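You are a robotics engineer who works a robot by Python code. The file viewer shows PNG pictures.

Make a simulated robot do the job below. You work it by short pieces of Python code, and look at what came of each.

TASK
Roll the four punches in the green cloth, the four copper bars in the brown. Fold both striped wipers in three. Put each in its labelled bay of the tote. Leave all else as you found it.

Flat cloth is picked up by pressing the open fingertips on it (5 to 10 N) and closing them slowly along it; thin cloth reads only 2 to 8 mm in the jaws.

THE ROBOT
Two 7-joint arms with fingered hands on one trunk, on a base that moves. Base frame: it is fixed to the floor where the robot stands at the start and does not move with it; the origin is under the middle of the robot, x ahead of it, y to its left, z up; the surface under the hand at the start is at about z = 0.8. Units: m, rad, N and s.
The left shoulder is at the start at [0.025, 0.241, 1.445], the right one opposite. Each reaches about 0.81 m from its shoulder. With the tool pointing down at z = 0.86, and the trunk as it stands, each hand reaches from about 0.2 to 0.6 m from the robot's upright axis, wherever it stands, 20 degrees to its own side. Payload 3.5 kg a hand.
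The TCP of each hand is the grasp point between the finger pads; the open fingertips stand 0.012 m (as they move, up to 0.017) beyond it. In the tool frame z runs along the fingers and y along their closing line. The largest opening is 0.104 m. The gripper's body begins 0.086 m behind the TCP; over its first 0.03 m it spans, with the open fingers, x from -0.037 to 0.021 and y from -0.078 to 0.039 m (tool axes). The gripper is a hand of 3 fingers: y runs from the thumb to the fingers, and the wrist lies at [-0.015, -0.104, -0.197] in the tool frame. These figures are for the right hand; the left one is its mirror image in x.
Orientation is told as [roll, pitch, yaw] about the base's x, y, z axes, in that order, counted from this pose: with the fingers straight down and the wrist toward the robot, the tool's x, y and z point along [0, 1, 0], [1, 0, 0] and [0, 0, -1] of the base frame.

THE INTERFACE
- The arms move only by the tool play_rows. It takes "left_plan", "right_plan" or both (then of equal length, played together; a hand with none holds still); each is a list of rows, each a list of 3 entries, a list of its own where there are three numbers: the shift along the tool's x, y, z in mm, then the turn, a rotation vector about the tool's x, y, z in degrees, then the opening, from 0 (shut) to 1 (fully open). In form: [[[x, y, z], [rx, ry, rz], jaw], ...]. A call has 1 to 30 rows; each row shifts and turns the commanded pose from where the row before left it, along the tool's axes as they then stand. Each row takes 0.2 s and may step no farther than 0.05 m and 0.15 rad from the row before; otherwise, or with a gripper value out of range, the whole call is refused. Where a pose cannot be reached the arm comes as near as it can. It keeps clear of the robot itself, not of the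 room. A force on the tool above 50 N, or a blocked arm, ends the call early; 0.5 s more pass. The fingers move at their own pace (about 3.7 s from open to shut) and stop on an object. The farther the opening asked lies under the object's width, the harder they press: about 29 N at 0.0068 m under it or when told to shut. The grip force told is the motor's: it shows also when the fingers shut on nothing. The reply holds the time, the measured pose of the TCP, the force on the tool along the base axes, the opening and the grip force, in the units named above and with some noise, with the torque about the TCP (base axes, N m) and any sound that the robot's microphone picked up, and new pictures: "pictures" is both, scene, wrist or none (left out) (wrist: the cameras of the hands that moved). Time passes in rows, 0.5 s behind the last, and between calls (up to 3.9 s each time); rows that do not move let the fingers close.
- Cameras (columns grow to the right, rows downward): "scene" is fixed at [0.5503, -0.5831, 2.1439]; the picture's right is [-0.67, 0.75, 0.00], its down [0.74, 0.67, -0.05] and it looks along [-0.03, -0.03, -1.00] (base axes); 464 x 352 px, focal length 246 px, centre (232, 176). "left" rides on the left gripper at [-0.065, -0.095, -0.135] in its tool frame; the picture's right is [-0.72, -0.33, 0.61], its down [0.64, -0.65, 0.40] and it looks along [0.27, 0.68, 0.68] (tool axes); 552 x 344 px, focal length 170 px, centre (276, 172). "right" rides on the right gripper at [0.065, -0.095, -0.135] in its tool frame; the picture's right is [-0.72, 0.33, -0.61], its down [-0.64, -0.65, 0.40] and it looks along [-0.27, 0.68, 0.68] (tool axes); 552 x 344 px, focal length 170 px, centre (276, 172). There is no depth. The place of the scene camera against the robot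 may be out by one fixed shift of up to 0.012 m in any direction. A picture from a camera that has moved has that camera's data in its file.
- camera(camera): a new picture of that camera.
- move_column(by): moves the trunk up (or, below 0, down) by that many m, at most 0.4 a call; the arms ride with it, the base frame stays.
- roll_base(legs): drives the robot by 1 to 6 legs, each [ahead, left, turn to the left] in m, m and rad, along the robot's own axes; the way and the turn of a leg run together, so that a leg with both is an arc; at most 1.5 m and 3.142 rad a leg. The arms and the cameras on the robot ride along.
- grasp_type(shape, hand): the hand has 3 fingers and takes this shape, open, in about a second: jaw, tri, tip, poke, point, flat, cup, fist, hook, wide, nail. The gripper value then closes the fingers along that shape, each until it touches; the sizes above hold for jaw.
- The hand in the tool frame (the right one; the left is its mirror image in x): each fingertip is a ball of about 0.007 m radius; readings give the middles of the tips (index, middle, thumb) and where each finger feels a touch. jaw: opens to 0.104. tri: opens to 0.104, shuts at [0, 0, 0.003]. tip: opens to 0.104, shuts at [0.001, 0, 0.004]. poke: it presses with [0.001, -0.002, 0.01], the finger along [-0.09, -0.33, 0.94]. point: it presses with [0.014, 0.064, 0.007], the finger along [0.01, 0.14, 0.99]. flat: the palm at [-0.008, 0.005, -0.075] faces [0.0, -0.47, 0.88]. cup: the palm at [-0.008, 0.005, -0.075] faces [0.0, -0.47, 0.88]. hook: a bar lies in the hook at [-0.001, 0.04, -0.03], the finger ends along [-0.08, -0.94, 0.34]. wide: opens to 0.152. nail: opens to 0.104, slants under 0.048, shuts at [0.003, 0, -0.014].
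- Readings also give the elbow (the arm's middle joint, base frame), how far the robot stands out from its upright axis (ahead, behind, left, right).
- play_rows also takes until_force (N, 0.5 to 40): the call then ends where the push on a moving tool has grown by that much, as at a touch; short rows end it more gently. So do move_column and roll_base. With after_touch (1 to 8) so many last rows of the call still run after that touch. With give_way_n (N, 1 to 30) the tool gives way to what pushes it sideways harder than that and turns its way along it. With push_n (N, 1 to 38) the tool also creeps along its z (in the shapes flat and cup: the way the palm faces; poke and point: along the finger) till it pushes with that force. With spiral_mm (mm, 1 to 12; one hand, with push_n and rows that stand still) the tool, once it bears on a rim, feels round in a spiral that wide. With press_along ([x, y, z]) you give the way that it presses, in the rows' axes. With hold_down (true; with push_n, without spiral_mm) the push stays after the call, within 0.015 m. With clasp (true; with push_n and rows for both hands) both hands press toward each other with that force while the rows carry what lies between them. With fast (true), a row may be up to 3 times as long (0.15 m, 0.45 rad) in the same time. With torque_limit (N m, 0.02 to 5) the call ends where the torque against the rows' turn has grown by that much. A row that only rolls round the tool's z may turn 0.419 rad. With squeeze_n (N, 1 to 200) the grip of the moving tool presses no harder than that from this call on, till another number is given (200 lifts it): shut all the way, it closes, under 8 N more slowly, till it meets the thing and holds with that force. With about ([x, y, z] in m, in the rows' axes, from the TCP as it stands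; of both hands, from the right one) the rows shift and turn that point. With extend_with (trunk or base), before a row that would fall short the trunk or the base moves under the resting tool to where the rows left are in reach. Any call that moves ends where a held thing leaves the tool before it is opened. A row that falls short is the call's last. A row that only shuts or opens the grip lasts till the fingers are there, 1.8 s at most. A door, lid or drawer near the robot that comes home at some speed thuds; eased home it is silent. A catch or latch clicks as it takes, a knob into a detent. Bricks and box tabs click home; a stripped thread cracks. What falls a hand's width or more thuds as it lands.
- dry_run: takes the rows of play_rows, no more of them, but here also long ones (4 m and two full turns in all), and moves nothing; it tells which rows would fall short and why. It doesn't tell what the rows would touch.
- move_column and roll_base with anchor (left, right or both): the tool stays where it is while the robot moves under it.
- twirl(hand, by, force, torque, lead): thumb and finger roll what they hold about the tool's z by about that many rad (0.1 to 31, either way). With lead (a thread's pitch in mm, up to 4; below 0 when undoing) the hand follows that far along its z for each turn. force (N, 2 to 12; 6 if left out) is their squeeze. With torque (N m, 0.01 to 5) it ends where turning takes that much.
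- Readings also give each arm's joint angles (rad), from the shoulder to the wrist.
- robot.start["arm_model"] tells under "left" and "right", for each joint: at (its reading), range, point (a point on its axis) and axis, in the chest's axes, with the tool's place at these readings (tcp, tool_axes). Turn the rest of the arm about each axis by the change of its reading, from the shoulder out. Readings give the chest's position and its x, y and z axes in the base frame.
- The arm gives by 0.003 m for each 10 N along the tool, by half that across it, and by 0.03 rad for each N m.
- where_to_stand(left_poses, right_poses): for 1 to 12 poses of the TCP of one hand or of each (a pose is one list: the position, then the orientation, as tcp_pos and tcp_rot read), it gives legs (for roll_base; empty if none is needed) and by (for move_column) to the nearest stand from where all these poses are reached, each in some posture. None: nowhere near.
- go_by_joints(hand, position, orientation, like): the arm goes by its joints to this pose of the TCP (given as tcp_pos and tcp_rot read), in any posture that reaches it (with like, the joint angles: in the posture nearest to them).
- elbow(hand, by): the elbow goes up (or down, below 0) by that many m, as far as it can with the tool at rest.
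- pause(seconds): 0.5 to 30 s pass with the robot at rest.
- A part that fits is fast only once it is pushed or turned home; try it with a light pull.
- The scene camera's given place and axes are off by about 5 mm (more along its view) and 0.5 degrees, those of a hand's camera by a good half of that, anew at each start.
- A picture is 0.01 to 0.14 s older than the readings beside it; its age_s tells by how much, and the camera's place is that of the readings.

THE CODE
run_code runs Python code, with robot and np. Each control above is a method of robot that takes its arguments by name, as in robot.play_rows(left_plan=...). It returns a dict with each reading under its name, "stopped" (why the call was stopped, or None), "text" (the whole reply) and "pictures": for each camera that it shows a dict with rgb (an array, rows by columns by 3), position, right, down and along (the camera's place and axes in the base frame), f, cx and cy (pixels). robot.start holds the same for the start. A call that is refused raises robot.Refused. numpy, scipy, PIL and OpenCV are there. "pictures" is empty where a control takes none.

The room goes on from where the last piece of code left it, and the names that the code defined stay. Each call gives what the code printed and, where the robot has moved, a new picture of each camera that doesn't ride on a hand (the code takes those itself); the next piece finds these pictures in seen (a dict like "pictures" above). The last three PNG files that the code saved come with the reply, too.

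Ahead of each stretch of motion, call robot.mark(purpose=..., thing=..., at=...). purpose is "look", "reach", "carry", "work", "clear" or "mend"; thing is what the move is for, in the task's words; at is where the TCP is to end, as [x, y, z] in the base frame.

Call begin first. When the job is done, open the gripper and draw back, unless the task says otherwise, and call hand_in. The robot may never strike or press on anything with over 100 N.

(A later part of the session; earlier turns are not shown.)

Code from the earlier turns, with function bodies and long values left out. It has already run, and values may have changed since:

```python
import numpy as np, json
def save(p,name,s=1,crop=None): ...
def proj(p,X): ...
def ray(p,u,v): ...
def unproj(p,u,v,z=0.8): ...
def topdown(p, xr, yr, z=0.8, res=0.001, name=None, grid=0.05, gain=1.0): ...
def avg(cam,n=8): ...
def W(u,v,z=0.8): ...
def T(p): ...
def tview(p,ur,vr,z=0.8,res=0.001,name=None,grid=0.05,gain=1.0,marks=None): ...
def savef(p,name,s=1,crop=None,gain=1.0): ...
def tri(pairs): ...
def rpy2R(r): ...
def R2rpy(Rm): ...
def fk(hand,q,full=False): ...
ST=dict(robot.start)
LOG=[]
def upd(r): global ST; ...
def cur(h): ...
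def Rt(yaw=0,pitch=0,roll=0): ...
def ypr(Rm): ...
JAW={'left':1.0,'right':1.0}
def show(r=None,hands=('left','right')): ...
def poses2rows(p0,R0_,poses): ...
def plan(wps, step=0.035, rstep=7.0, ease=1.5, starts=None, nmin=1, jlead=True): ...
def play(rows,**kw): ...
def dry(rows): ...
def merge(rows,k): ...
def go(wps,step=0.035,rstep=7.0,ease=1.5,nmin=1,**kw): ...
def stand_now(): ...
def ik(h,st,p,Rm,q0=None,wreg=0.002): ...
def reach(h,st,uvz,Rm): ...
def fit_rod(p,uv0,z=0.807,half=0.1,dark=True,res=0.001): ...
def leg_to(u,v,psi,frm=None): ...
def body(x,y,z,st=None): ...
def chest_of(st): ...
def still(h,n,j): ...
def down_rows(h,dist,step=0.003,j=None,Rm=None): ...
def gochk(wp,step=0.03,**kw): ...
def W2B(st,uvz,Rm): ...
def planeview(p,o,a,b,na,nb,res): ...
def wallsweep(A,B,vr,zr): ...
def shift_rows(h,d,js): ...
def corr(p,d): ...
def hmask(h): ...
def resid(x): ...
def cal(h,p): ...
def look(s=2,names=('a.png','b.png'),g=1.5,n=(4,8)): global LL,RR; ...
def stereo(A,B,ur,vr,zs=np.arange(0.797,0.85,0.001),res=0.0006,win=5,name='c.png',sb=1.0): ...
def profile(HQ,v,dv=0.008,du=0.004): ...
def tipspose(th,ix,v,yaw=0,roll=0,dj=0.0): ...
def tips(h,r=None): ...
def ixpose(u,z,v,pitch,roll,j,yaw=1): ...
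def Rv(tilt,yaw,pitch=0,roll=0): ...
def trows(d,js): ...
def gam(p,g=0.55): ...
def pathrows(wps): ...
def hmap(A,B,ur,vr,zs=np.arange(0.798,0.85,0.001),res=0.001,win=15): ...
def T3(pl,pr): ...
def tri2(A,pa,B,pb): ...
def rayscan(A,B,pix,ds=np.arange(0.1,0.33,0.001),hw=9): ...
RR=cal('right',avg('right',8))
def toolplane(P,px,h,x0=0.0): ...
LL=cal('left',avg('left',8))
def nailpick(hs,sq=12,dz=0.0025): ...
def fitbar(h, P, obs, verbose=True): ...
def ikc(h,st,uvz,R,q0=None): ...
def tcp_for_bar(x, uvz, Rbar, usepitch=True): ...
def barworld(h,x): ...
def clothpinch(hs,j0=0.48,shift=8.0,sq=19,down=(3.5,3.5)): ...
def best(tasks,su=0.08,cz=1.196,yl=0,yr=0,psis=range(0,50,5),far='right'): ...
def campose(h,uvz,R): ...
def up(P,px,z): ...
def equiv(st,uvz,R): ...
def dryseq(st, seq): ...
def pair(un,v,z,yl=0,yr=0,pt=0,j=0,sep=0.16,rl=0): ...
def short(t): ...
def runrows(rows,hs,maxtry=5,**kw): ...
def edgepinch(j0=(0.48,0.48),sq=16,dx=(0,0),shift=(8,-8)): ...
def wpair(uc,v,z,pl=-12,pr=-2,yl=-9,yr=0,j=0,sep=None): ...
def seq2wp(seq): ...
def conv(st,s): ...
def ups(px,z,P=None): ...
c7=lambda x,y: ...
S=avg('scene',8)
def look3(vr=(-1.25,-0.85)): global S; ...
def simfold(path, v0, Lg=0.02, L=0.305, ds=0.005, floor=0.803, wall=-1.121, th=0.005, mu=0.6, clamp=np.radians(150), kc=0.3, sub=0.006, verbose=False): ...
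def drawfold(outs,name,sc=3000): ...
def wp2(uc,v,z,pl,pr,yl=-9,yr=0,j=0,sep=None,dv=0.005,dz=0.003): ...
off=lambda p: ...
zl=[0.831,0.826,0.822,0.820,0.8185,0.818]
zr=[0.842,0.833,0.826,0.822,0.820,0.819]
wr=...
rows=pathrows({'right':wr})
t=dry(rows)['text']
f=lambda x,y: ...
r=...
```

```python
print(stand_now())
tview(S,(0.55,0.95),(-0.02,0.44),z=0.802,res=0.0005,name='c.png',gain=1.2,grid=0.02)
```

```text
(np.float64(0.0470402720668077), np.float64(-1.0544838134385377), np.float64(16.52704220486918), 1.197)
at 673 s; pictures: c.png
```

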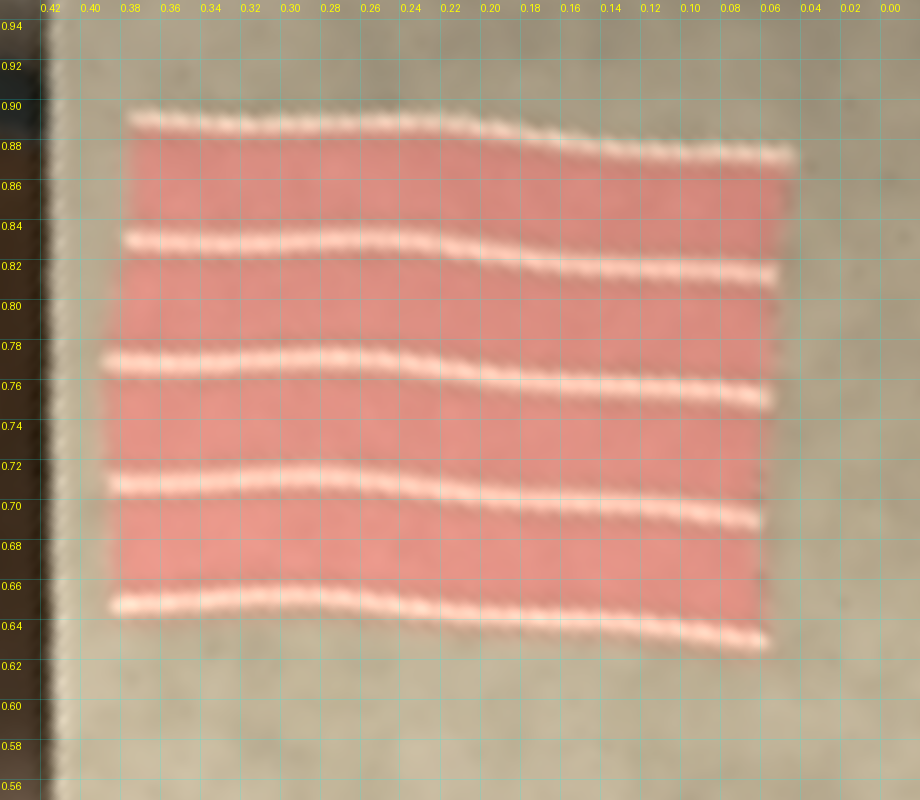

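```python
def pk(ul,ur,vl,vr,z,yl,yr,pl,pr,j): return {'left':((ul,vl,z),Rt(yl,pl),j),'right':((ur,vr,z),Rt(yr,pr),j)}
def pinkseq(yl,yr):
    return [pk(0.655,0.827,0.08,0.07,0.86,yl,yr,0,0,0.48),pk(0.655,0.827,0.08,0.07,0.811,yl,yr,0,0,0.48),pk(0.668,0.814,0.08,0.07,0.811,yl,yr,0,0,0.2),pk(0.678,0.804,0.08,0.07,0.811,yl,yr,-4,0,0),
            pk(0.678,0.804,0.10,0.09,0.90,yl,yr,-12,-2,0),pk(0.672,0.798,0.13,0.12,1.05,yl,yr,-19,-9,0),pk(0.668,0.794,0.13,0.12,1.185,yl,yr,-26,-18,0)]
for st in [(0.078,0.04,20,1.197),(0.078,0.04,16.5,1.197),(0.078,0.0,16.5,1.197),(0.078,0.0,20,1.197),(0.078,0.02,18,1.197)]:
    for yl in (0,-5,-9):
        print(st,yl,short(dryseq(st,pinkseq(yl,-2))).replace('\n',' ')[:230])
```

```text
(0.078, 0.04, 20, 1.197) 0 every row is in reach 
(0.078, 0.04, 20, 1.197) -5 every row is in reach 
(0.078, 0.04, 20, 1.197) -9 every row is in reach 
(0.078, 0.04, 16.5, 1.197) 0 right hand would fall short: row 2 (row 2: the arm is stretched; short by 0.023 m and 0.0 rad; another posture of the arm reaches the last pose; with extend_with the robot looks for a place from which the rows are in reach) 
(0.078, 0.04, 16.5, 1.197) -5 right hand would fall short: row 2 (row 2: the arm is stretched; short by 0.023 m and 0.0 rad; another posture of the arm reaches the last pose; with extend_with the robot looks for a place from which the rows are in reach) 
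(0.078, 0.04, 16.5, 1.197) -9 right hand would fall short: row 2 (row 2: the arm is stretched; short by 0.023 m and 0.0 rad; another posture of the arm reaches the last pose; with extend_with the robot looks for a place from which the rows are in reach) 
(0.078, 0.0, 16.5, 1.197) 0 right hand would fall short: row 1, 2, 3, 4 (row 1: the arm is stretched; short by 0.017 m and 0.035 rad; another posture of the arm reaches the last pose; with extend_with the robot looks for a place from which the rows are in re
(0.078, 0.0, 16.5, 1.197) -5 right hand would fall short: row 1, 2, 3, 4 (row 1: the arm is stretched; short by 0.017 m and 0.035 rad; another posture of the arm reaches the last pose; with extend_with the robot looks for a place from which the rows are in re
(0.078, 0.0, 16.5, 1.197) -9 right hand would fall short: row 1, 2, 3, 4 (row 1: the arm is stretched; short by 0.017 m and 0.035 rad; another posture of the arm reaches the last pose; with extend_with the robot looks for a place from which the rows are in re
(0.078, 0.0, 20, 1.197) 0 right hand would fall short: row 2 (row 2: the arm is stretched; short by 0.034 m and 0.0 rad; another posture of the arm reaches the last pose; with extend_with the robot looks for a place from which the rows are in reach) 
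(0.078, 0.0, 20, 1.197) -5 right hand would fall short: row 2 (row 2: the arm is stretched; short by 0.034 m and 0.0 rad; another posture of the arm reaches the last pose; with extend_with the robot looks for a place from which the rows are in reach) 
(0.078, 0.0, 20, 1.197) -9 right hand would fall short: row 2 (row 2: the arm is stretched; short by 0.034 m and 0.0 rad; another posture of the arm reaches the last pose; with extend_with the robot looks for a place from which the rows are in reach) 
(0.078, 0.02, 18, 1.197) 0 right hand would fall short: row 2 (row 2: the arm is stretched; short by 0.032 m and 0.0 rad; another posture of the arm reaches the last pose; with extend_with the robot looks for a place from which the rows are in reach) 
(0.078, 0.02, 18, 1.197) -5 right hand would fall short: row 2 (row 2: the arm is stretched; short by 0.032 m and 0.0 rad; another posture of the arm reaches the last pose; with extend_with the robot looks for a place from which the rows are in reach) 
(0.078, 0.02, 18, 1.197) -9 right hand would fall short: row 2 (row 2: the arm is stretched; short by 0.032 m and 0.0 rad; another posture of the arm reaches the last pose; with extend_with the robot looks for a place from which the rows are in reach)
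at 673 s; pictures: scene
```

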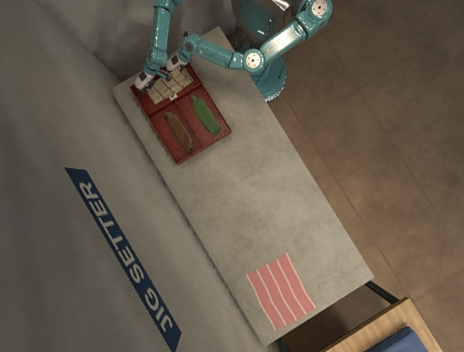

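```python
def ok(st,yl,yr=-2):
    t=dryseq(st,pinkseq(yl,yr)); return 'ok' if t.startswith('every') else ('L' if 'left hand would' in t else '')+('R' if 'right hand would' in t else '')
for hd in (20,24):
    for v in (0.04,0.07,0.10):
        print(hd,v,[[ok((u,v,hd,1.197),yl) for yl in (0,-6,-12)] for u in (0.06,0.07,0.08)])
```

```text
20 0.04 [['LR', 'LR', 'LR'], ['ok', 'ok', 'ok'], ['ok', 'ok', 'ok']]
20 0.07 [['L', 'L', 'L'], ['L', 'L', 'L'], ['L', 'L', 'ok']]
20 0.1 [['L', 'L', 'L'], ['L', 'L', 'L'], ['L', 'L', 'L']]
24 0.04 [['L', 'L', 'L'], ['L', 'L', 'L'], ['L', 'L', 'L']]
24 0.07 [['L', 'L', 'L'], ['L', 'L', 'L'], ['L', 'L', 'L']]
24 0.1 [['L', 'L', 'L'], ['L', 'L', 'L'], ['L', 'L', 'L']]
at 673 s; pictures: scene
```

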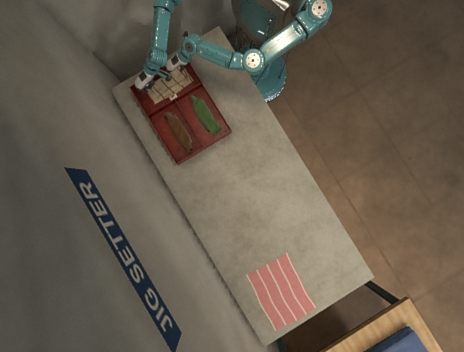

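```python
print(short(dryseq((0.07,0.07,20,1.197),pinkseq(-6,-2))))
print(short(dryseq((0.06,0.04,20,1.197),pinkseq(-6,-2))))
print(short(dryseq((0.07,0.04,24,1.197),pinkseq(-6,-2))))
for hd in (16.5,18,20):
    for v in (0.03,0.05,0.07):
        print(hd,v,[[ok((u,v,hd,1.197),yl) for yl in (-4,-10)] for u in (0.06,0.07,0.08,0.09)])
```

```text
left hand would fall short: row 2, 3, 4 (row 2: joint 2 at its end (1 is at the shoulder); short by 0.008 m and 0.0 rad; another posture of the arm reaches the last pose; with extend_with the robot looks for a place from which the rows are in reach)

left hand would fall short: row 3, 4 (row 3: joint 2 at its end (1 is at the shoulder); short by 0.008 m and 0.0 rad; another posture of the arm reaches the last pose; with extend_with the robot looks for a place from which the rows are in reach)
right hand would fall short: row 2 (row 2: the arm is stretched; short by 0.03 m and 0.0 rad; another posture of the arm reaches the last pose; with extend_with the robot looks for a place from which the rows are in reach)

left hand would fall short: row 2, 3, 4 (row 2: joint 2 at its end (1 is at the shoulder); short by 0.029 m and 0.0 rad; another posture of the arm reaches the last pose; with extend_with the robot looks for a place from which the rows are in reach)

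16.5 0.03 [['R', 'R'], ['R', 'R'], ['R', 'R'], ['ok', 'ok']]
16.5 0.05 [['R', 'R'], ['R', 'R'], ['R', 'R'], ['ok', 'ok']]
16.5 0.07 [['LR', 'R'], ['R', 'R'], ['ok', 'ok'], ['ok', 'ok']]
18 0.03 [['R', 'R'], ['LR', 'LR'], ['R', 'R'], ['ok', 'ok']]
18 0.05 [['LR', 'R'], ['R', 'R'], ['ok', 'ok'], ['ok', 'ok']]
18 0.07 [['LR', 'LR'], ['L', 'ok'], ['ok', 'ok'], ['ok', 'ok']]
20 0.03 [['LR', 'R'], ['R', 'R'], ['ok', 'ok'], ['ok', 'ok']]
20 0.05 [['LR', 'LR'], ['L', 'ok'], ['ok', 'ok'], ['ok', 'ok']]
20 0.07 [['L', 'L'], ['L', 'L'], ['L', 'L'], ['ok', 'ok']]
at 673 s; pictures: scene
```

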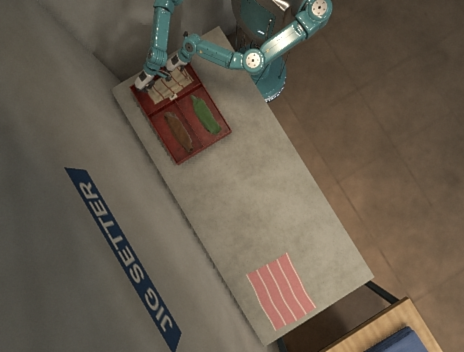

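```python
stP=(0.084,0.048,19,1.197)
robot.mark(purpose='reach',thing='pink striped wiper',at=list(W(0.827,0.07,0.92)))
r=upd(robot.grasp_type(shape='jaw',hand='right')); JAW['right']=1.0
s=conv(stP,pk(0.655,0.827,0.075,0.068,0.925,-5,-2,-3,-3,0.48))
r=gochk({h:[s[h]] for h in s},step=0.02,nmin=4); show(r)
r=upd(robot.roll_base(legs=[leg_to(*stP[:3])])); print(r['stopped'],'cut short' in r['text'],np.round(stand_now(),3)); show(r)
look()
```

```text
stopped: None clock 675.6
left uvz [ 0.6184 -1.0519  0.9244] ypr [-7.3 -3.1 -0.3] F [-1.1  1.1 -0.5] w 0.0502 g 0.0 elbow [ 0.34 -0.8   1.12]
right uvz [ 0.7897 -1.0663  0.9255] ypr [-4.6 -3.   0.1] F [ 1.2  0.9 -0.2] w 0.0502 g 8.9 elbow [ 0.48 -1.27  1.15]
None False [ 0.093  0.024 18.59   1.198]
stopped: None clock 681.4
left uvz [0.666  0.0492 0.9245] ypr [-5.4 -3.1 -0.3] F [-1.8  0.6 -0.4] w 0.0502 g 0.1 elbow [0.38 0.29 1.12]
right uvz [0.8379 0.0406 0.9254] ypr [-2.6 -3.   0.1] F [0.7 1.2 0.1] w 0.0489 g 0.0 elbow [ 0.53 -0.17  1.15]
at 681 s; pictures: scene, a.png, b.png
```

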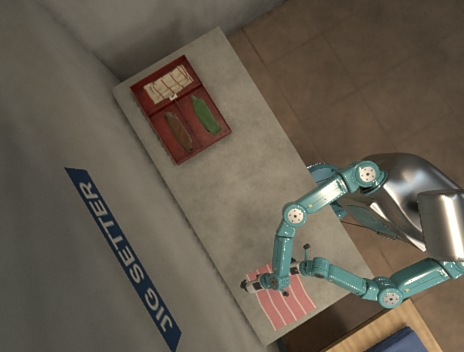

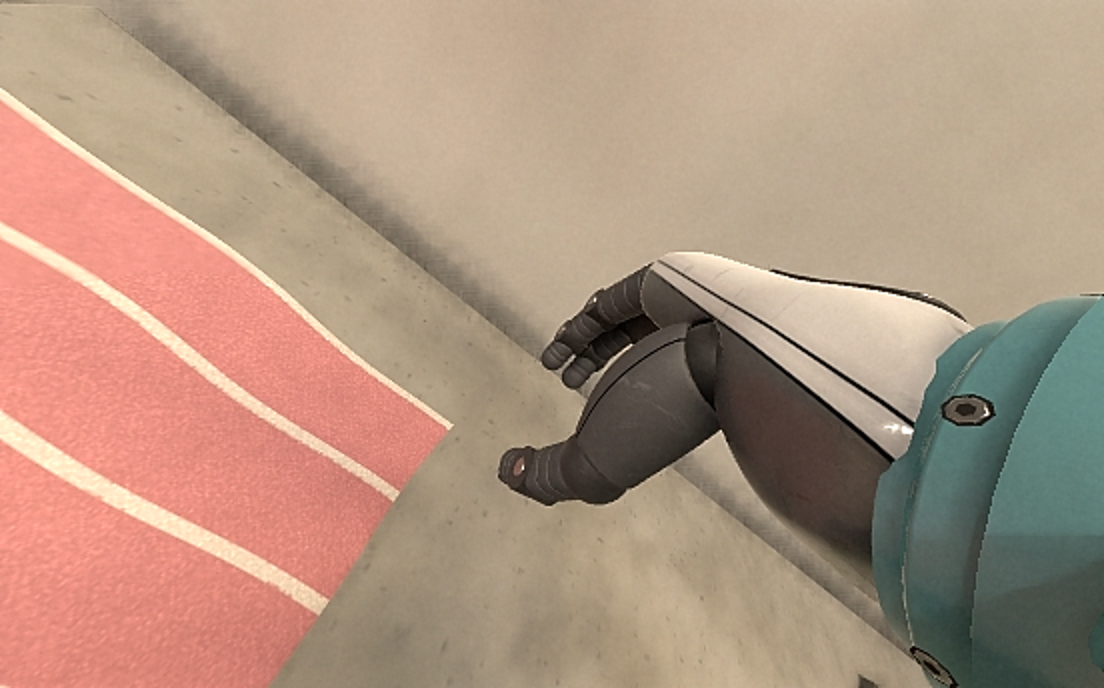

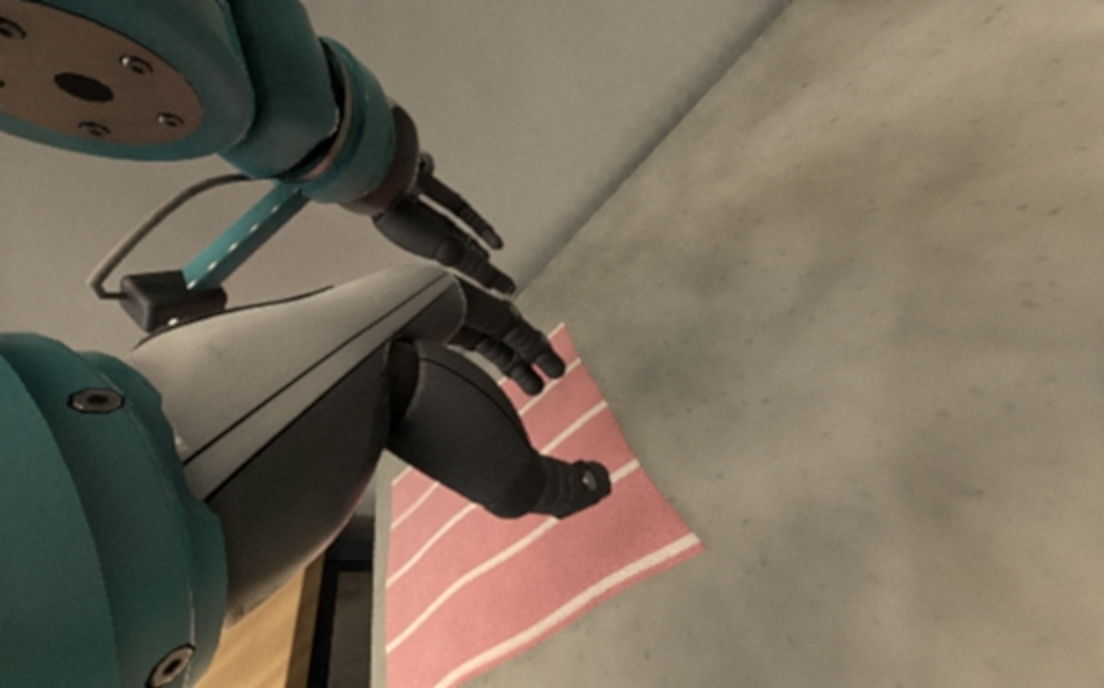

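```python
for px in [(453,427),(397,497),(322,611)]: print('R',px,np.round(up(RR,px,0.802),4))
for px in [(705,548),(638,463),(605,403),(580,360),(564,323)]: print('L',px,np.round(up(LL,px,0.802),4))
tview(RR,(0.70,0.92),(0.0,0.2),z=0.802,res=0.0003,name='a.png',gain=1.1,grid=0.02)
tview(LL,(0.58,0.90),(0.0,0.2),z=0.802,res=0.0004,name='b.png',gain=1.5,grid=0.02)
st=stand_now()
for yl in (0,-4): print(yl,short(dryseq(st,pinkseq(yl,-2))))
```

```text
R (453, 427) [0.864 0.046 0.802]
R (397, 497) [0.804 0.055 0.802]
R (322, 611) [0.742 0.059 0.802]
L (705, 548) [0.613 0.059 0.802]
L (638, 463) [0.681 0.065 0.802]
L (605, 403) [0.743 0.06  0.802]
L (580, 360) [0.803 0.056 0.802]
L (564, 323) [0.864 0.047 0.802]
0 every row is in reach

-4 every row is in reach
at 681 s; pictures: scene, a.png, b.png
```

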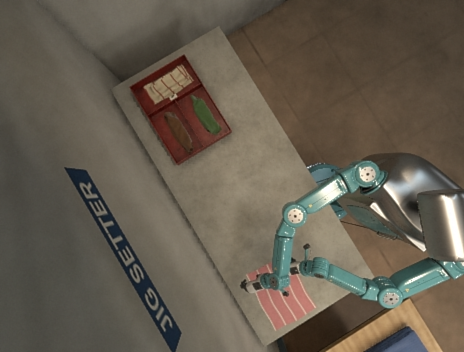

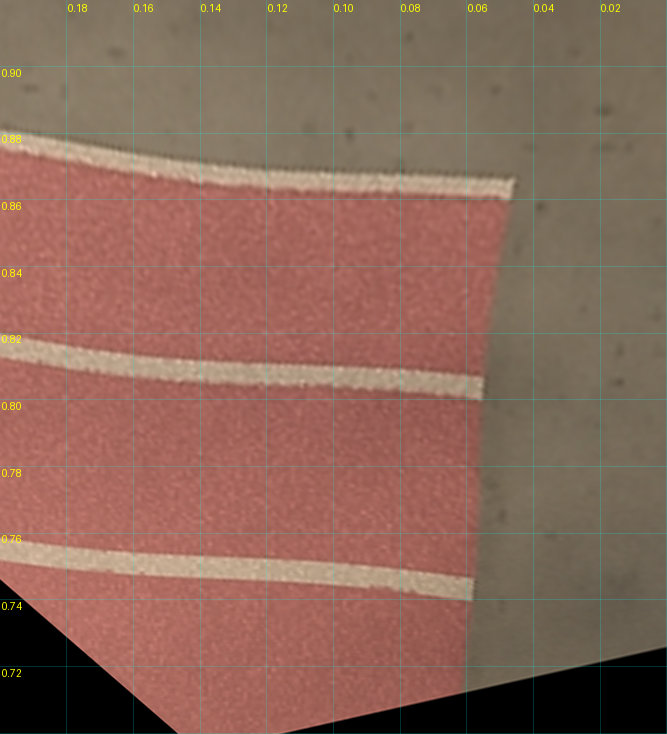

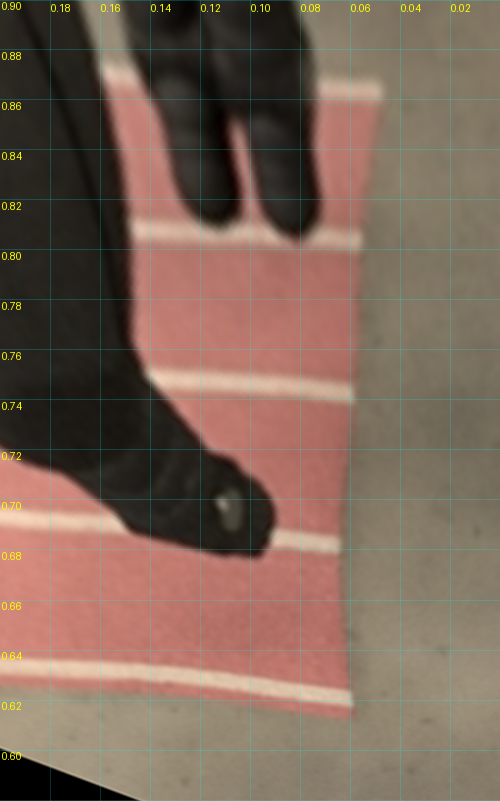

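```python
robot.mark(purpose='reach',thing='pink striped wiper',at=list(W(0.822,0.073,0.812)))
PL=(0.656,0.081); PR=(0.822,0.073); YL,YR=0,-4
seq=[pk(PL[0]+0.002,PR[0]+0.003,PL[1]-0.005,PR[1]-0.005,0.865,YL,YR,-1,-1,0.46),pk(PL[0],PR[0],PL[1],PR[1],0.819,YL,YR,0,0,0.46)]
r=gochk(seq2wp(seq),step=0.024); show(r)
for h in ('left','right'): tips(h,r)
look(names=None)
tview(RR,(0.74,0.90),(0.02,0.16),z=0.802,res=0.0002,name='a.png',gain=1.1,grid=0.02)
tview(LL,(0.58,0.76),(0.02,0.16),z=0.802,res=0.00025,name='b.png',gain=1.5,grid=0.02)
```

```text
stopped: None clock 683.3
left uvz [0.6561 0.0808 0.8188] ypr [-0.  -0.2  0.1] F [-1.7  0.6 -0.7] w 0.0486 g 0.1 elbow [0.36 0.29 1.07]
right uvz [0.8218 0.0725 0.8187] ypr [-4.  -0.2 -0. ] F [-0.2  1.5  0.3] w 0.047 g 0.1 elbow [ 0.51 -0.11  1.1 ]
left index [0.6877 0.0744 0.8151] thumb [0.6243 0.0813 0.8156] touch []
right index [0.8535 0.0767 0.8154] thumb [0.7898 0.0742 0.8155] touch []
at 683 s; pictures: scene, a.png, b.png
```

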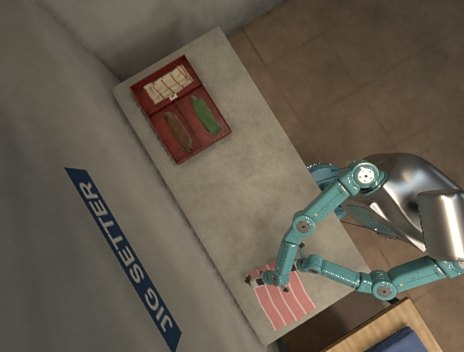

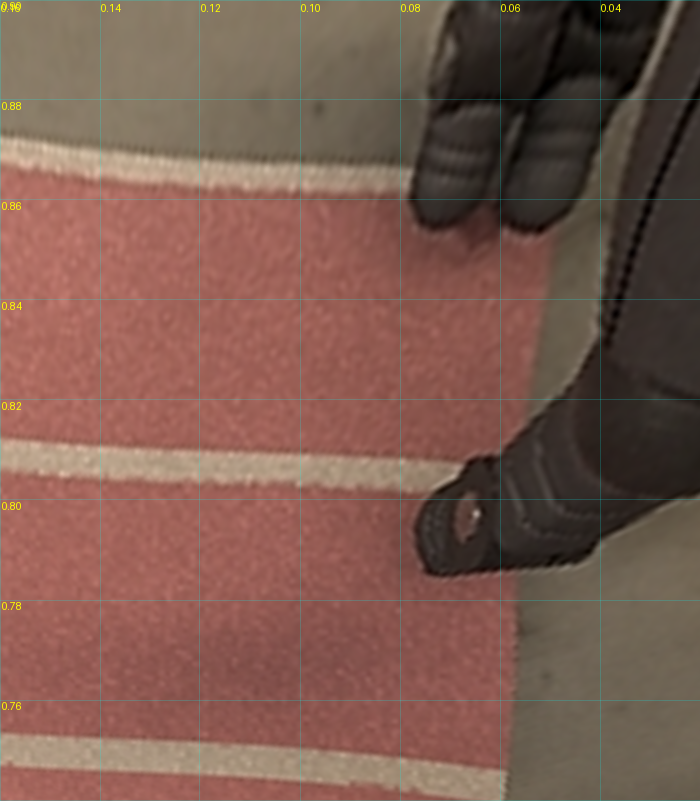

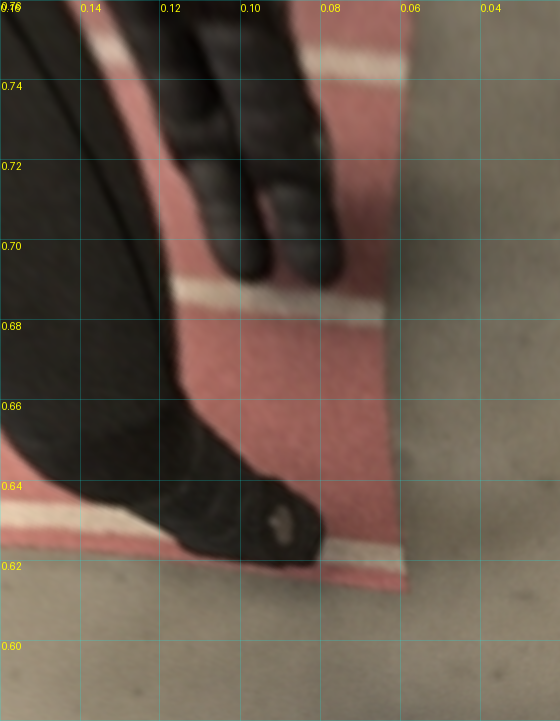

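```python
robot.mark(purpose='reach',thing='pink striped wiper',at=list(W(0.822,0.073,0.812)))
zs=[0.8163,0.8138,0.8138,0.8138,0.8138]
rows=pathrows({'left':[((0.6572,0.0812,z),Rt(YL,0),0.46) for z in zs],'right':[((0.8218,0.0728,z),Rt(YR,0),0.46) for z in zs]})
r=play(rows,push_n=6.5); show(r)
for h in ('left','right'): tips(h,r); print(r.get(h+'_mean force'))
```

```text
stopped: None clock 684.9
left uvz [0.6577 0.0814 0.8128] ypr [-0.1  0.  -0.2] F [-1.8  0.7  6.4] w 0.0483 g 0.0 elbow [0.36 0.29 1.07]
right uvz [0.8224 0.0735 0.8122] ypr [-3.9 -0.2 -0.1] F [0.7 1.7 6.3] w 0.0489 g 0.0 elbow [ 0.51 -0.1   1.09]
left index [0.6893 0.0749 0.809 ] thumb [0.6259 0.0819 0.8097] touch []
[-1.3, 1.39, 7.92]
right index [0.8546 0.0775 0.8096] thumb [0.7909 0.0754 0.8094] touch []
[1.07, 0.82, 7.33]
at 685 s; pictures: scene
```

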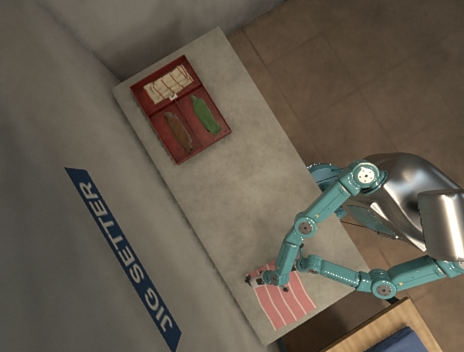

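```python
robot.mark(purpose='reach',thing='pink striped wiper',at=list(W(0.809,0.074,0.811)))
js=[0.41,0.36,0.31,0.26,0.22,0.19]; sh=[2.4,2.4,2.4,2.4,2.0,1.5]
rows={'left':[[[0,s_,0.3],[0,0,0],j] for j,s_ in zip(js,sh)],'right':[[[0,-s_,0.3],[0,0,0],j] for j,s_ in zip(js,sh)]}
t=dry(rows)['text']; print(t.split('\n')[0])
if t.startswith('every'):
    r=play(rows,squeeze_n=200); show(r)
    for h in ('left','right'): tips(h,r)
    look(names=None); savef(RR,'a.png',5,(170,130,350,300),1.1); savef(LL,'b.png',5,(220,130,400,300),1.5)
```

```text
every row is in reach
stopped: None clock 686.6
left uvz [0.6694 0.0801 0.8126] ypr [-0.1  0.2 -0.2] F [-3.2  0.5 10.9] w 0.0192 g 0.1 elbow [0.36 0.27 1.07]
right uvz [0.8083 0.0744 0.8118] ypr [-4.  -0.1 -0. ] F [0.3 1.2 8.4] w 0.0186 g 0.0 elbow [ 0.51 -0.12  1.09]
left index [0.6841 0.0743 0.8087] thumb [0.651  0.0801 0.8096] touch []
right index [0.8239 0.0792 0.8083] thumb [0.7946 0.0754 0.809 ] touch []
at 687 s; pictures: scene, a.png, b.png
```

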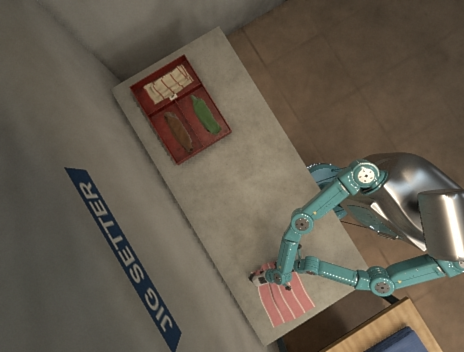

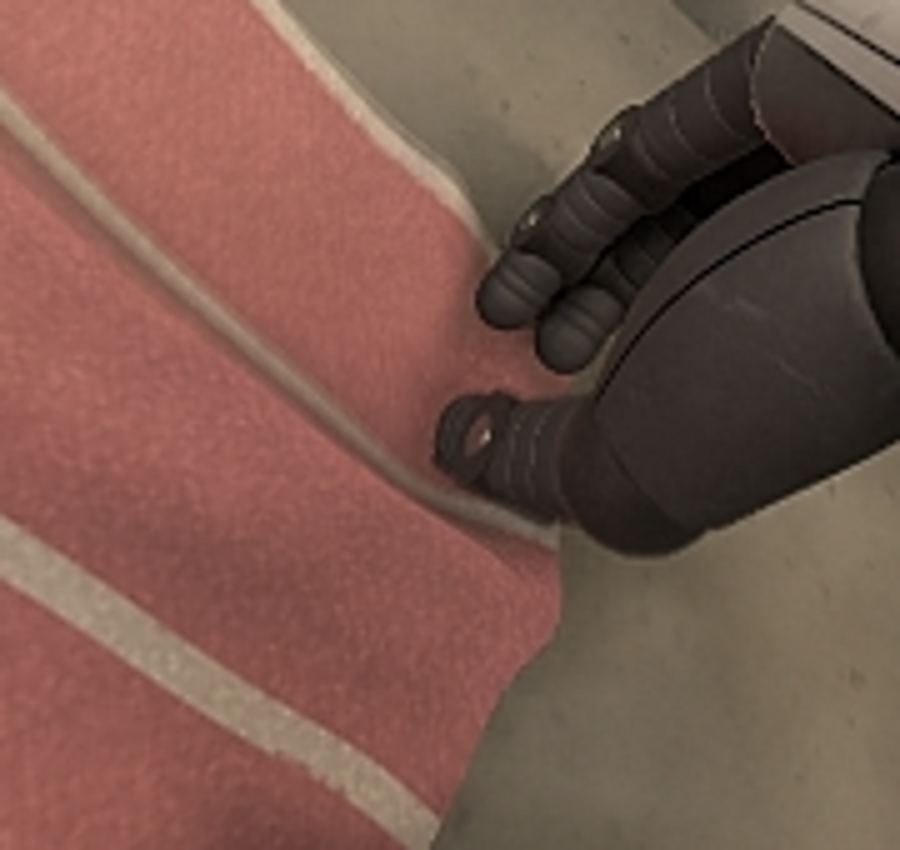

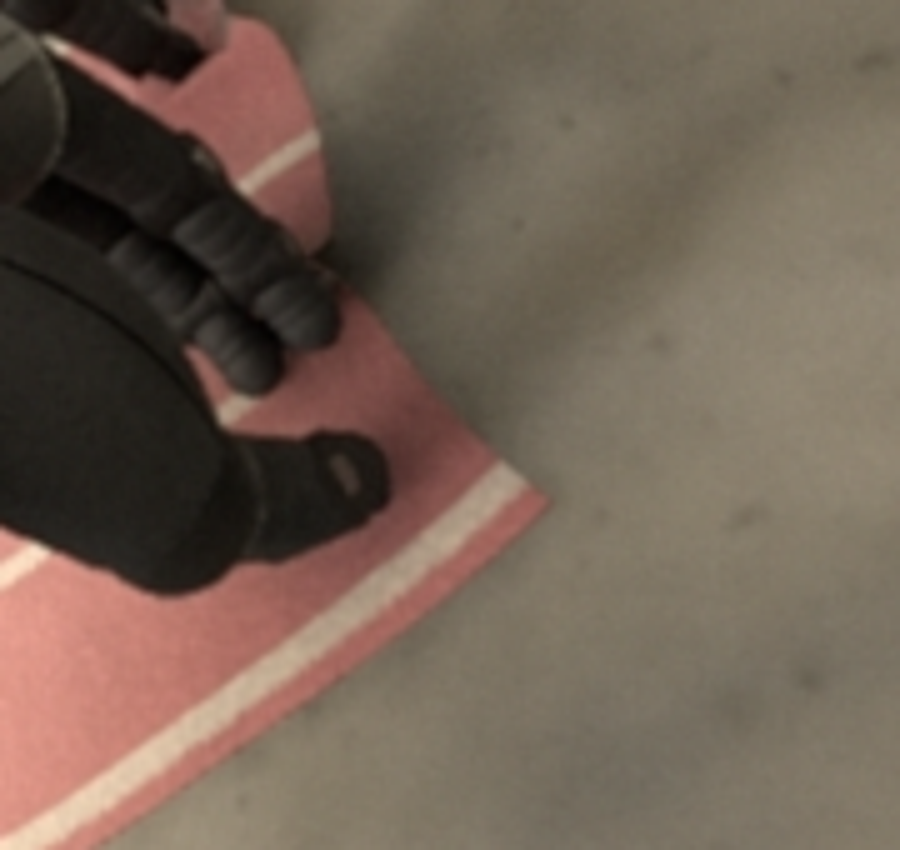

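```python
for i,r_ in enumerate(LOG):
    c=r_.get('clock',0)
    if 470<c<615 or c>682:
        o=f'{i} {c} '
        for h in ('left','right'):
            p=T(r_[h+'_tcp_pos']); ft=r_[h+'_fingertips']
            o+=f"| {h[0]} {np.round(p,4).tolist()} p{np.degrees(r_[h+'_tcp_rot'][1]):.0f} F{np.round(T(r_[h+'_contact_force']),1).tolist()} w{r_[h+'_gripper_width']} g{r_[h+'_grip_force']} y{ft[0][1]},{ft[1][1]},{ft[2][1]} "
        print(o,(r_['stopped'] or '')[:40])
```

```text
169 502.4 | l [0.38, 0.0754, 0.8128] p-1 F[-1.3, 0.2, 9.2] w0.0427 g0.2 y0.0276,0.0281,-0.0285 | r [0.5233, 0.0724, 0.8112] p-0 F[0.0, 1.3, 9.1] w0.0016 g16.1 y0.0048,0.0027,-0.0014  
170 548.2 | l [0.3831, 0.075, 0.8123] p-1 F[-1.8, 0.1, 6.4] w0.044 g0.0 y0.0276,0.029,-0.0293 | r [0.5233, 0.0724, 0.8112] p-0 F[0.5, 1.0, 9.6] w0.0016 g16.0 y0.0048,0.0027,-0.0014  
171 594.3 | l [0.3838, 0.075, 0.8128] p-1 F[0.3, 1.2, 8.9] w0.0429 g0.0 y0.0279,0.0281,-0.0292 | r [0.5234, 0.0724, 0.8112] p-0 F[0.3, 0.9, 9.1] w0.0016 g16.0 y0.0048,0.0027,-0.0014  
172 595.6 | l [0.3795, 0.0762, 0.8205] p-1 F[-1.0, 1.5, -1.1] w0.0505 g0.0 y0.0317,0.0322,-0.0325 | r [0.5223, 0.0717, 0.8297] p0 F[-0.2, 1.0, -0.1] w0.0014 g16.1 y0.0048,0.0027,0.0003  
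173 596.7 | l [0.3682, 0.0804, 0.8185] p0 F[-1.3, -0.2, -0.1] w0.0502 g0.2 y0.0317,0.0322,-0.0325 | r [0.5171, 0.0721, 0.824] p0 F[0.6, 0.4, -0.3] w0.0011 g16.0 y0.0048,0.0028,0.0003  stopped in row 4 (right hand): the held 
174 598.1 | l [0.3687, 0.0796, 0.8128] p-0 F[-2.1, 1.2, 5.9] w0.0497 g0.0 y0.0317,0.0322,-0.0325 | r [0.5167, 0.0721, 0.824] p0 F[0.0, 0.5, -0.1] w0.0008 g16.5 y0.0062,0.0033,0.0003  
175 599.7 | l [0.376, 0.079, 0.8111] p-0 F[-1.1, 1.3, 7.7] w0.0124 g2.3 y0.0074,0.0106,-0.0082 | r [0.5169, 0.0721, 0.824] p0 F[0.1, 0.9, 0.0] w0.003 g0.1 y0.0054,0.0057,-0.0046  
176 601.4 | l [0.3763, 0.0789, 0.8114] p-0 F[-0.7, 1.2, 9.1] w0.007 g17.7 y0.0067,0.0081,-0.0074 | r [0.5167, 0.0721, 0.8241] p0 F[0.1, 0.4, -0.5] w0.0 g2.8 y0.0029,0.0021,-0.006  
177 603.5 | l [0.3753, 0.0886, 0.8708] p0 F[-1.1, 0.3, -0.4] w0.0065 g18.5 y0.0066,0.0081,-0.0074 | r [0.5203, 0.0853, 0.8723] p0 F[0.2, 0.9, -1.1] w0.0 g3.4 y0.0029,0.0021,-0.006  
178 606.9 | l [0.3778, 0.0817, 0.8299] p0 F[-1.2, 0.7, 0.1] w0.0067 g17.7 y0.0066,0.0081,-0.0062 | r [0.494, 0.0762, 0.832] p-0 F[-0.3, 0.5, -0.3] w0.0475 g0.1 y0.0315,0.0321,-0.0324  
179 608.7 | l [0.3775, 0.0788, 0.8272] p-15 F[-0.4, 0.8, -0.3] w0.0067 g17.9 y0.0066,0.0081,-0.0062 | r [0.5014, 0.0647, 0.8197] p0 F[-0.3, 0.3, 0.2] w0.0475 g0.0 y0.0315,0.032,-0.0324  
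180 610.0 | l [0.3776, 0.079, 0.8271] p-15 F[-0.4, 0.6, -0.4] w0.0067 g18.0 y0.0066,0.0081,-0.0062 | r [0.5022, 0.0647, 0.8125] p0 F[0.2, 1.1, 5.3] w0.05 g0.1 y0.0315,0.032,-0.0324  
181 611.6 | l [0.3773, 0.0789, 0.8274] p-15 F[-0.5, 0.7, -0.3] w0.0067 g17.4 y0.0066,0.0081,-0.0062 | r [0.4944, 0.0657, 0.812] p-0 F[-0.3, 1.2, 8.4] w0.0194 g0.1 y0.0151,0.0151,-0.0161  
182 613.0 | l [0.3775, 0.0789, 0.8273] p-15 F[-0.6, 0.6, -0.4] w0.0067 g18.3 y0.0066,0.0081,-0.0062 | r [0.4937, 0.0649, 0.811] p0 F[-0.3, 0.5, 6.2] w0.0092 g18.3 y0.0082,0.0065,-0.0034  
207 683.3 | l [0.6561, 0.0808, 0.8188] p-0 F[-1.7, 0.6, -0.7] w0.0486 g0.1 y0.0316,0.0323,-0.0318 | r [0.8218, 0.0725, 0.8187] p-0 F[-0.2, 1.5, 0.3] w0.047 g0.1 y0.0313,0.0313,-0.0321  
208 684.9 | l [0.6577, 0.0814, 0.8128] p0 F[-1.8, 0.7, 6.4] w0.0483 g0.0 y0.0316,0.0309,-0.0318 | r [0.8224, 0.0735, 0.8122] p-0 F[0.7, 1.7, 6.3] w0.0489 g0.0 y0.0319,0.0313,-0.0315  
209 686.6 | l [0.6694, 0.0801, 0.8126] p0 F[-3.2, 0.5, 10.9] w0.0192 g0.1 y0.0147,0.016,-0.0184 | r [0.8083, 0.0744, 0.8118] p-0 F[0.3, 1.2, 8.4] w0.0186 g0.0 y0.0153,0.0157,-0.0137
at 687 s; pictures: none, as the robot has not moved
```

```python
for i in list(range(164,183))+[207,208,209]:
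    r_=LOG[i]; o=f"{i} {r_['clock']} "
    for h in ('left','right'):
        p=np.array(r_[h+'_tcp_pos']); R=rpy2R(r_[h+'_tcp_rot']); ft=r_[h+'_fingertips']
        zz=[round(float((p+R@np.array(x))[2]),4) for x in ft]
        o+=f"| {h[0]} Fz{r_[h+'_contact_force'][2]} Tv{T(r_[h+'_ft_torque'])[1]:.2f} w{r_[h+'_gripper_width']} g{r_[h+'_grip_force']} z{zz} touch{[x is not None for x in (r_.get(h+'_touch') or [])]} "
    print(o)
print(LOG[209]['text'])
```

```text
164 448.2 | l Fz-0.6 Tv-0.22 w0.0065 g0.0 z[0.8291, 0.8302, 0.8314] touch[] | r Fz0.3 Tv0.01 w0.0022 g0.1 z[0.8315, 0.8322, 0.8324] touch[] 
165 452.2 | l Fz-0.7 Tv-0.22 w0.047 g0.1 z[0.8296, 0.83, 0.8304] touch[] | r Fz0.5 Tv-0.01 w0.0481 g0.0 z[0.8314, 0.8314, 0.833] touch[] 
166 453.5 | l Fz-0.6 Tv-0.14 w0.0473 g0.2 z[0.8159, 0.8164, 0.817] touch[] | r Fz0.5 Tv0.09 w0.0432 g0.1 z[0.8176, 0.8173, 0.8184] touch[] 
167 455.1 | l Fz8.0 Tv-0.09 w0.0505 g0.0 z[0.8096, 0.8082, 0.8086] touch[] | r Fz9.8 Tv-0.06 w0.0435 g0.0 z[0.8085, 0.8081, 0.8099] touch[] 
168 456.4 | l Fz2.3 Tv-0.17 w0.0429 g0.0 z[0.8096, 0.8088, 0.809] touch[] | r Fz2.1 Tv-0.12 w0.0278 g5.6 z[0.8089, 0.8095, 0.8102] touch[] 
169 502.4 | l Fz9.2 Tv0.12 w0.0427 g0.2 z[0.809, 0.8094, 0.8096] touch[] | r Fz9.1 Tv-0.05 w0.0016 g16.1 z[0.8078, 0.8089, 0.8114] touch[] 
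170 548.2 | l Fz6.4 Tv0.04 w0.044 g0.0 z[0.8094, 0.8089, 0.8101] touch[] | r Fz9.6 Tv0.03 w0.0016 g16.0 z[0.8078, 0.8089, 0.8114] touch[] 
171 594.3 | l Fz8.9 Tv0.07 w0.0429 g0.0 z[0.809, 0.8089, 0.8082] touch[] | r Fz9.1 Tv-0.03 w0.0016 g16.0 z[0.8078, 0.8089, 0.8114] touch[] 
172 595.6 | l Fz-1.1 Tv-0.20 w0.0505 g0.0 z[0.8172, 0.8173, 0.8178] touch[] | r Fz-0.1 Tv-0.03 w0.0014 g16.1 z[0.8262, 0.8274, 0.8298] touch[] 
173 596.7 | l Fz-0.1 Tv-0.16 w0.0502 g0.2 z[0.8148, 0.8149, 0.8162] touch[] | r Fz-0.3 Tv0.06 w0.0011 g16.0 z[0.8205, 0.8218, 0.8243] touch[] 
174 598.1 | l Fz5.9 Tv-0.41 w0.0497 g0.0 z[0.8093, 0.8094, 0.8103] touch[] | r Fz-0.1 Tv-0.01 w0.0008 g16.5 z[0.8213, 0.8212, 0.8243] touch[] 
175 599.7 | l Fz7.7 Tv-0.24 w0.0124 g2.3 z[0.809, 0.809, 0.8098] touch[] | r Fz0.0 Tv0.01 w0.003 g0.1 z[0.8209, 0.8204, 0.8231] touch[] 
176 601.4 | l Fz9.1 Tv-0.23 w0.007 g17.7 z[0.8082, 0.8083, 0.8103] touch[] | r Fz-0.5 Tv-0.02 w0.0 g2.8 z[0.8203, 0.8195, 0.8219] touch[] 
177 603.5 | l Fz-0.4 Tv-0.15 w0.0065 g18.5 z[0.8678, 0.8677, 0.8698] touch[] | r Fz-1.1 Tv-0.03 w0.0 g3.4 z[0.8685, 0.8677, 0.8701] touch[] 
178 606.9 | l Fz0.1 Tv-0.13 w0.0067 g17.7 z[0.8269, 0.8268, 0.8284] touch[] | r Fz-0.3 Tv-0.04 w0.0475 g0.1 z[0.829, 0.8282, 0.8287] touch[] 
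179 608.7 | l Fz-0.3 Tv-0.04 w0.0067 g17.9 z[0.826, 0.8263, 0.8242] touch[] | r Fz0.2 Tv-0.02 w0.0475 g0.0 z[0.8165, 0.816, 0.8166] touch[] 
180 610.0 | l Fz-0.4 Tv-0.06 w0.0067 g18.0 z[0.8259, 0.8261, 0.8241] touch[] | r Fz5.3 Tv0.02 w0.05 g0.1 z[0.8094, 0.8088, 0.8094] touch[] 
181 611.6 | l Fz-0.3 Tv-0.06 w0.0067 g17.4 z[0.8262, 0.8265, 0.8244] touch[] | r Fz8.4 Tv-0.02 w0.0194 g0.1 z[0.8084, 0.8089, 0.8094] touch[] 
182 613.0 | l Fz-0.4 Tv-0.08 w0.0067 g18.3 z[0.8261, 0.8264, 0.8243] touch[] | r Fz6.2 Tv0.05 w0.0092 g18.3 z[0.8095, 0.8096, 0.8108] touch[] 
207 683.3 | l Fz-0.7 Tv-0.25 w0.0486 g0.1 z[0.8151, 0.8143, 0.8156] touch[] | r Fz0.3 Tv0.02 w0.047 g0.1 z[0.8154, 0.8153, 0.8155] touch[] 
208 684.9 | l Fz6.4 Tv-0.29 w0.0483 g0.0 z[0.809, 0.8087, 0.8097] touch[] | r Fz6.3 Tv0.02 w0.0489 g0.0 z[0.8096, 0.8088, 0.8094] touch[] 
209 686.6 | l Fz10.9 Tv-0.13 w0.0192 g0.1 z[0.8087, 0.8086, 0.8096] touch[] | r Fz8.4 Tv0.04 w0.0186 g0.0 z[0.8083, 0.8082, 0.809] touch[] 
clock: 686.6
left_tcp_pos: [0.6634, -0.1203, 0.8126]
left_tcp_rot: [-0.003, 0.003, -0.3]
left_contact_force: [-2.9, 1.4, 10.9]
left_ft_torque: [-0.06, -0.12, -0.01]
left_gripper_width: 0.0192
left_grip_force: 0.1
left_shape: jaw
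left_fingertips: [[-0.0058, 0.0147, 0.0039], [0.0112, 0.016, 0.0039], [0.0, -0.0184, 0.0031]]
left_joint angles: [1.271, -0.204, -1.564, 0.887, 0.632, -0.974, 1.023]
left_elbow: [0.425, 0.155, 1.073]
right_tcp_pos: [0.7944, -0.1666, 0.8118]
right_tcp_rot: [0.0, -0.002, -0.368]
right_contact_force: [0.6, 1.1, 8.4]
right_ft_torque: [-0.11, 0.08, -0.06]
right_gripper_width: 0.0186
right_grip_force: 0.0
right_shape: jaw
right_fingertips: [[0.0059, 0.0153, 0.0035], [-0.0106, 0.0157, 0.0036], [0.0001, -0.0137, 0.0028]]
right_joint angles: [1.342, 0.19, -1.511, 0.721, 0.712, -0.981, 1.216]
right_elbow: [0.454, -0.265, 1.089]
left joints allow a turn about the tool's z of: [0.698, -0.349]
right joints allow a turn about the tool's z of: [0.349, -0.698]
trunk travel left (down, up): [-0.292, 0.462]
robot x, y, heading: [0.0963, -0.0042, 0.026]
stands out: [0.74, 0.24, 0.3, 0.33]
chest position: [0.144, -0.0017, 1.1978]
chest axes: [[0.991, 0.0221, -0.1323], [-0.0223, 0.9998, -0.0004], [0.1323, 0.0034, 0.9912]]
at 687 s; pictures: none, as the robot has not moved
```

```python
def tipsxy(h):
    p,Rm=cur(h); return [T(p+Rm@np.array(x)) for x in ST[h+'_fingertips']]
tview(RR,(0.72,0.88),(0.02,0.18),z=0.803,res=0.0002,name='a.png',gain=1.3,grid=0.02,marks=tipsxy('right'))
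tview(LL,(0.59,0.80),(0.02,0.18),z=0.803,res=0.00025,name='b.png',gain=1.7,grid=0.02,marks=tipsxy('left'))
S=avg('scene',8); tview(S,(0.55,0.95),(-0.02,0.44),z=0.802,res=0.0006,name='c.png',gain=1.2,grid=0.02)
```

```text
at 687 s; pictures: a.png, b.png, c.png
```

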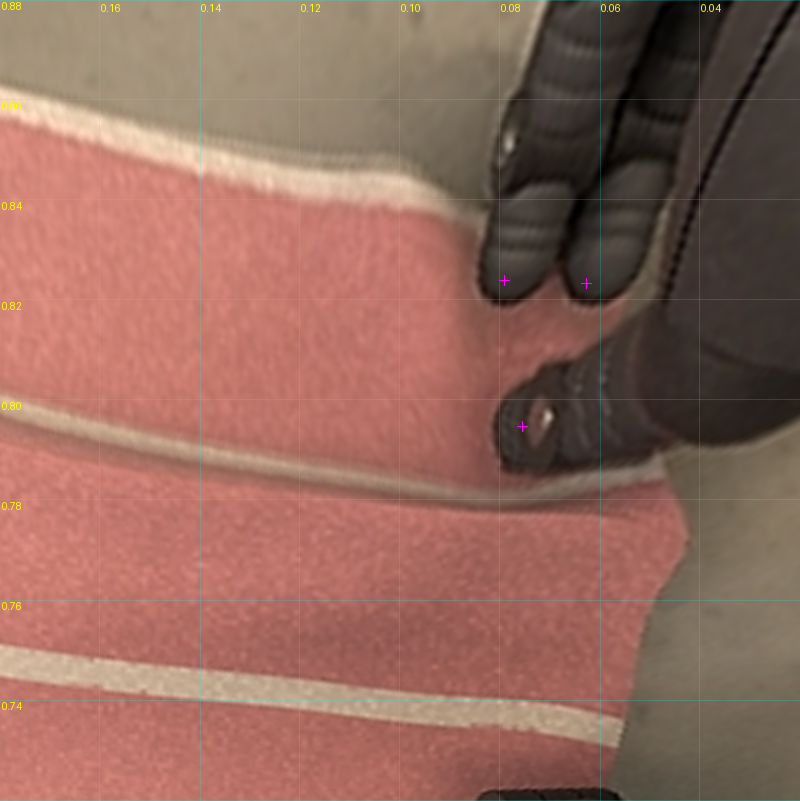

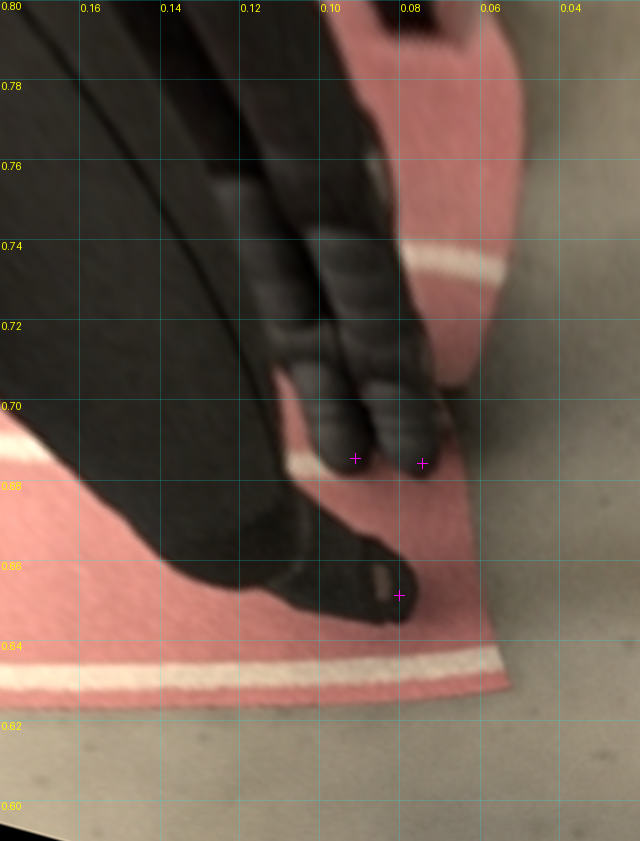

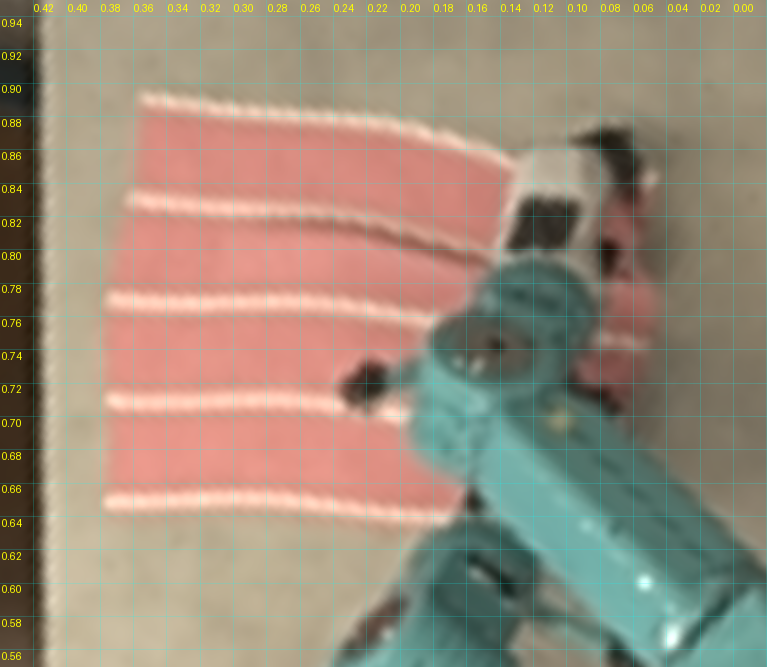

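```python
robot.mark(purpose='reach',thing='pink striped wiper',at=list(W(0.805,0.074,0.811)))
js=[0.17,0.13,0.08,0.03,0,0]; rx=[-1.5,-1.0,0,0,0,0]
shl=[0.5,1.5,1.5,1.0,0,0]; shr=[0.3,0.8,0.8,0.5,0,0]
rows={'left':[[[0,s_,0.0 if k<2 else 0.15],[a,0,0],j] for k,(j,s_,a) in enumerate(zip(js,shl,rx))],'right':[[[0,-s_,0.2],[a,0,0],j] for j,s_,a in zip(js,shr,rx)]}
t=dry(rows)['text']; print(t.split('\n')[0])
if t.startswith('every'):
    r=play(rows,squeeze_n=18); show(r)
    for h in ('left','right'): tips(h,r); print(ST[h+'_fingertips'])
    look(names=None); savef(RR,'a.png',5,(170,130,350,300),1.1); savef(LL,'b.png',5,(220,130,400,300),1.5)
```

```text
every row is in reach
stopped: None clock 688.9
left uvz [0.6742 0.0803 0.8113] ypr [ 0.2 -2.6 -0.3] F [-1.  -0.5  7.1] w 0.0081 g 18.5 elbow [0.36 0.28 1.07]
right uvz [0.8066 0.0747 0.8114] ypr [-4.  -2.6  0.1] F [1.1 0.5 8.7] w 0.0092 g 18.0 elbow [ 0.51 -0.13  1.09]
left index [0.6833 0.0751 0.8087] thumb [0.6695 0.08   0.8106] touch []
[[-0.0052, 0.009, 0.003], [0.0106, 0.0076, 0.0026], [-0.0003, -0.0047, 0.0005]]
right index [0.8171 0.0793 0.8088] thumb [0.803  0.076  0.8115] touch []
[[0.0053, 0.01, 0.0031], [-0.0109, 0.0094, 0.0031], [0.0011, -0.0037, -0.0003]]
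at 689 s; pictures: scene, a.png, b.png
```

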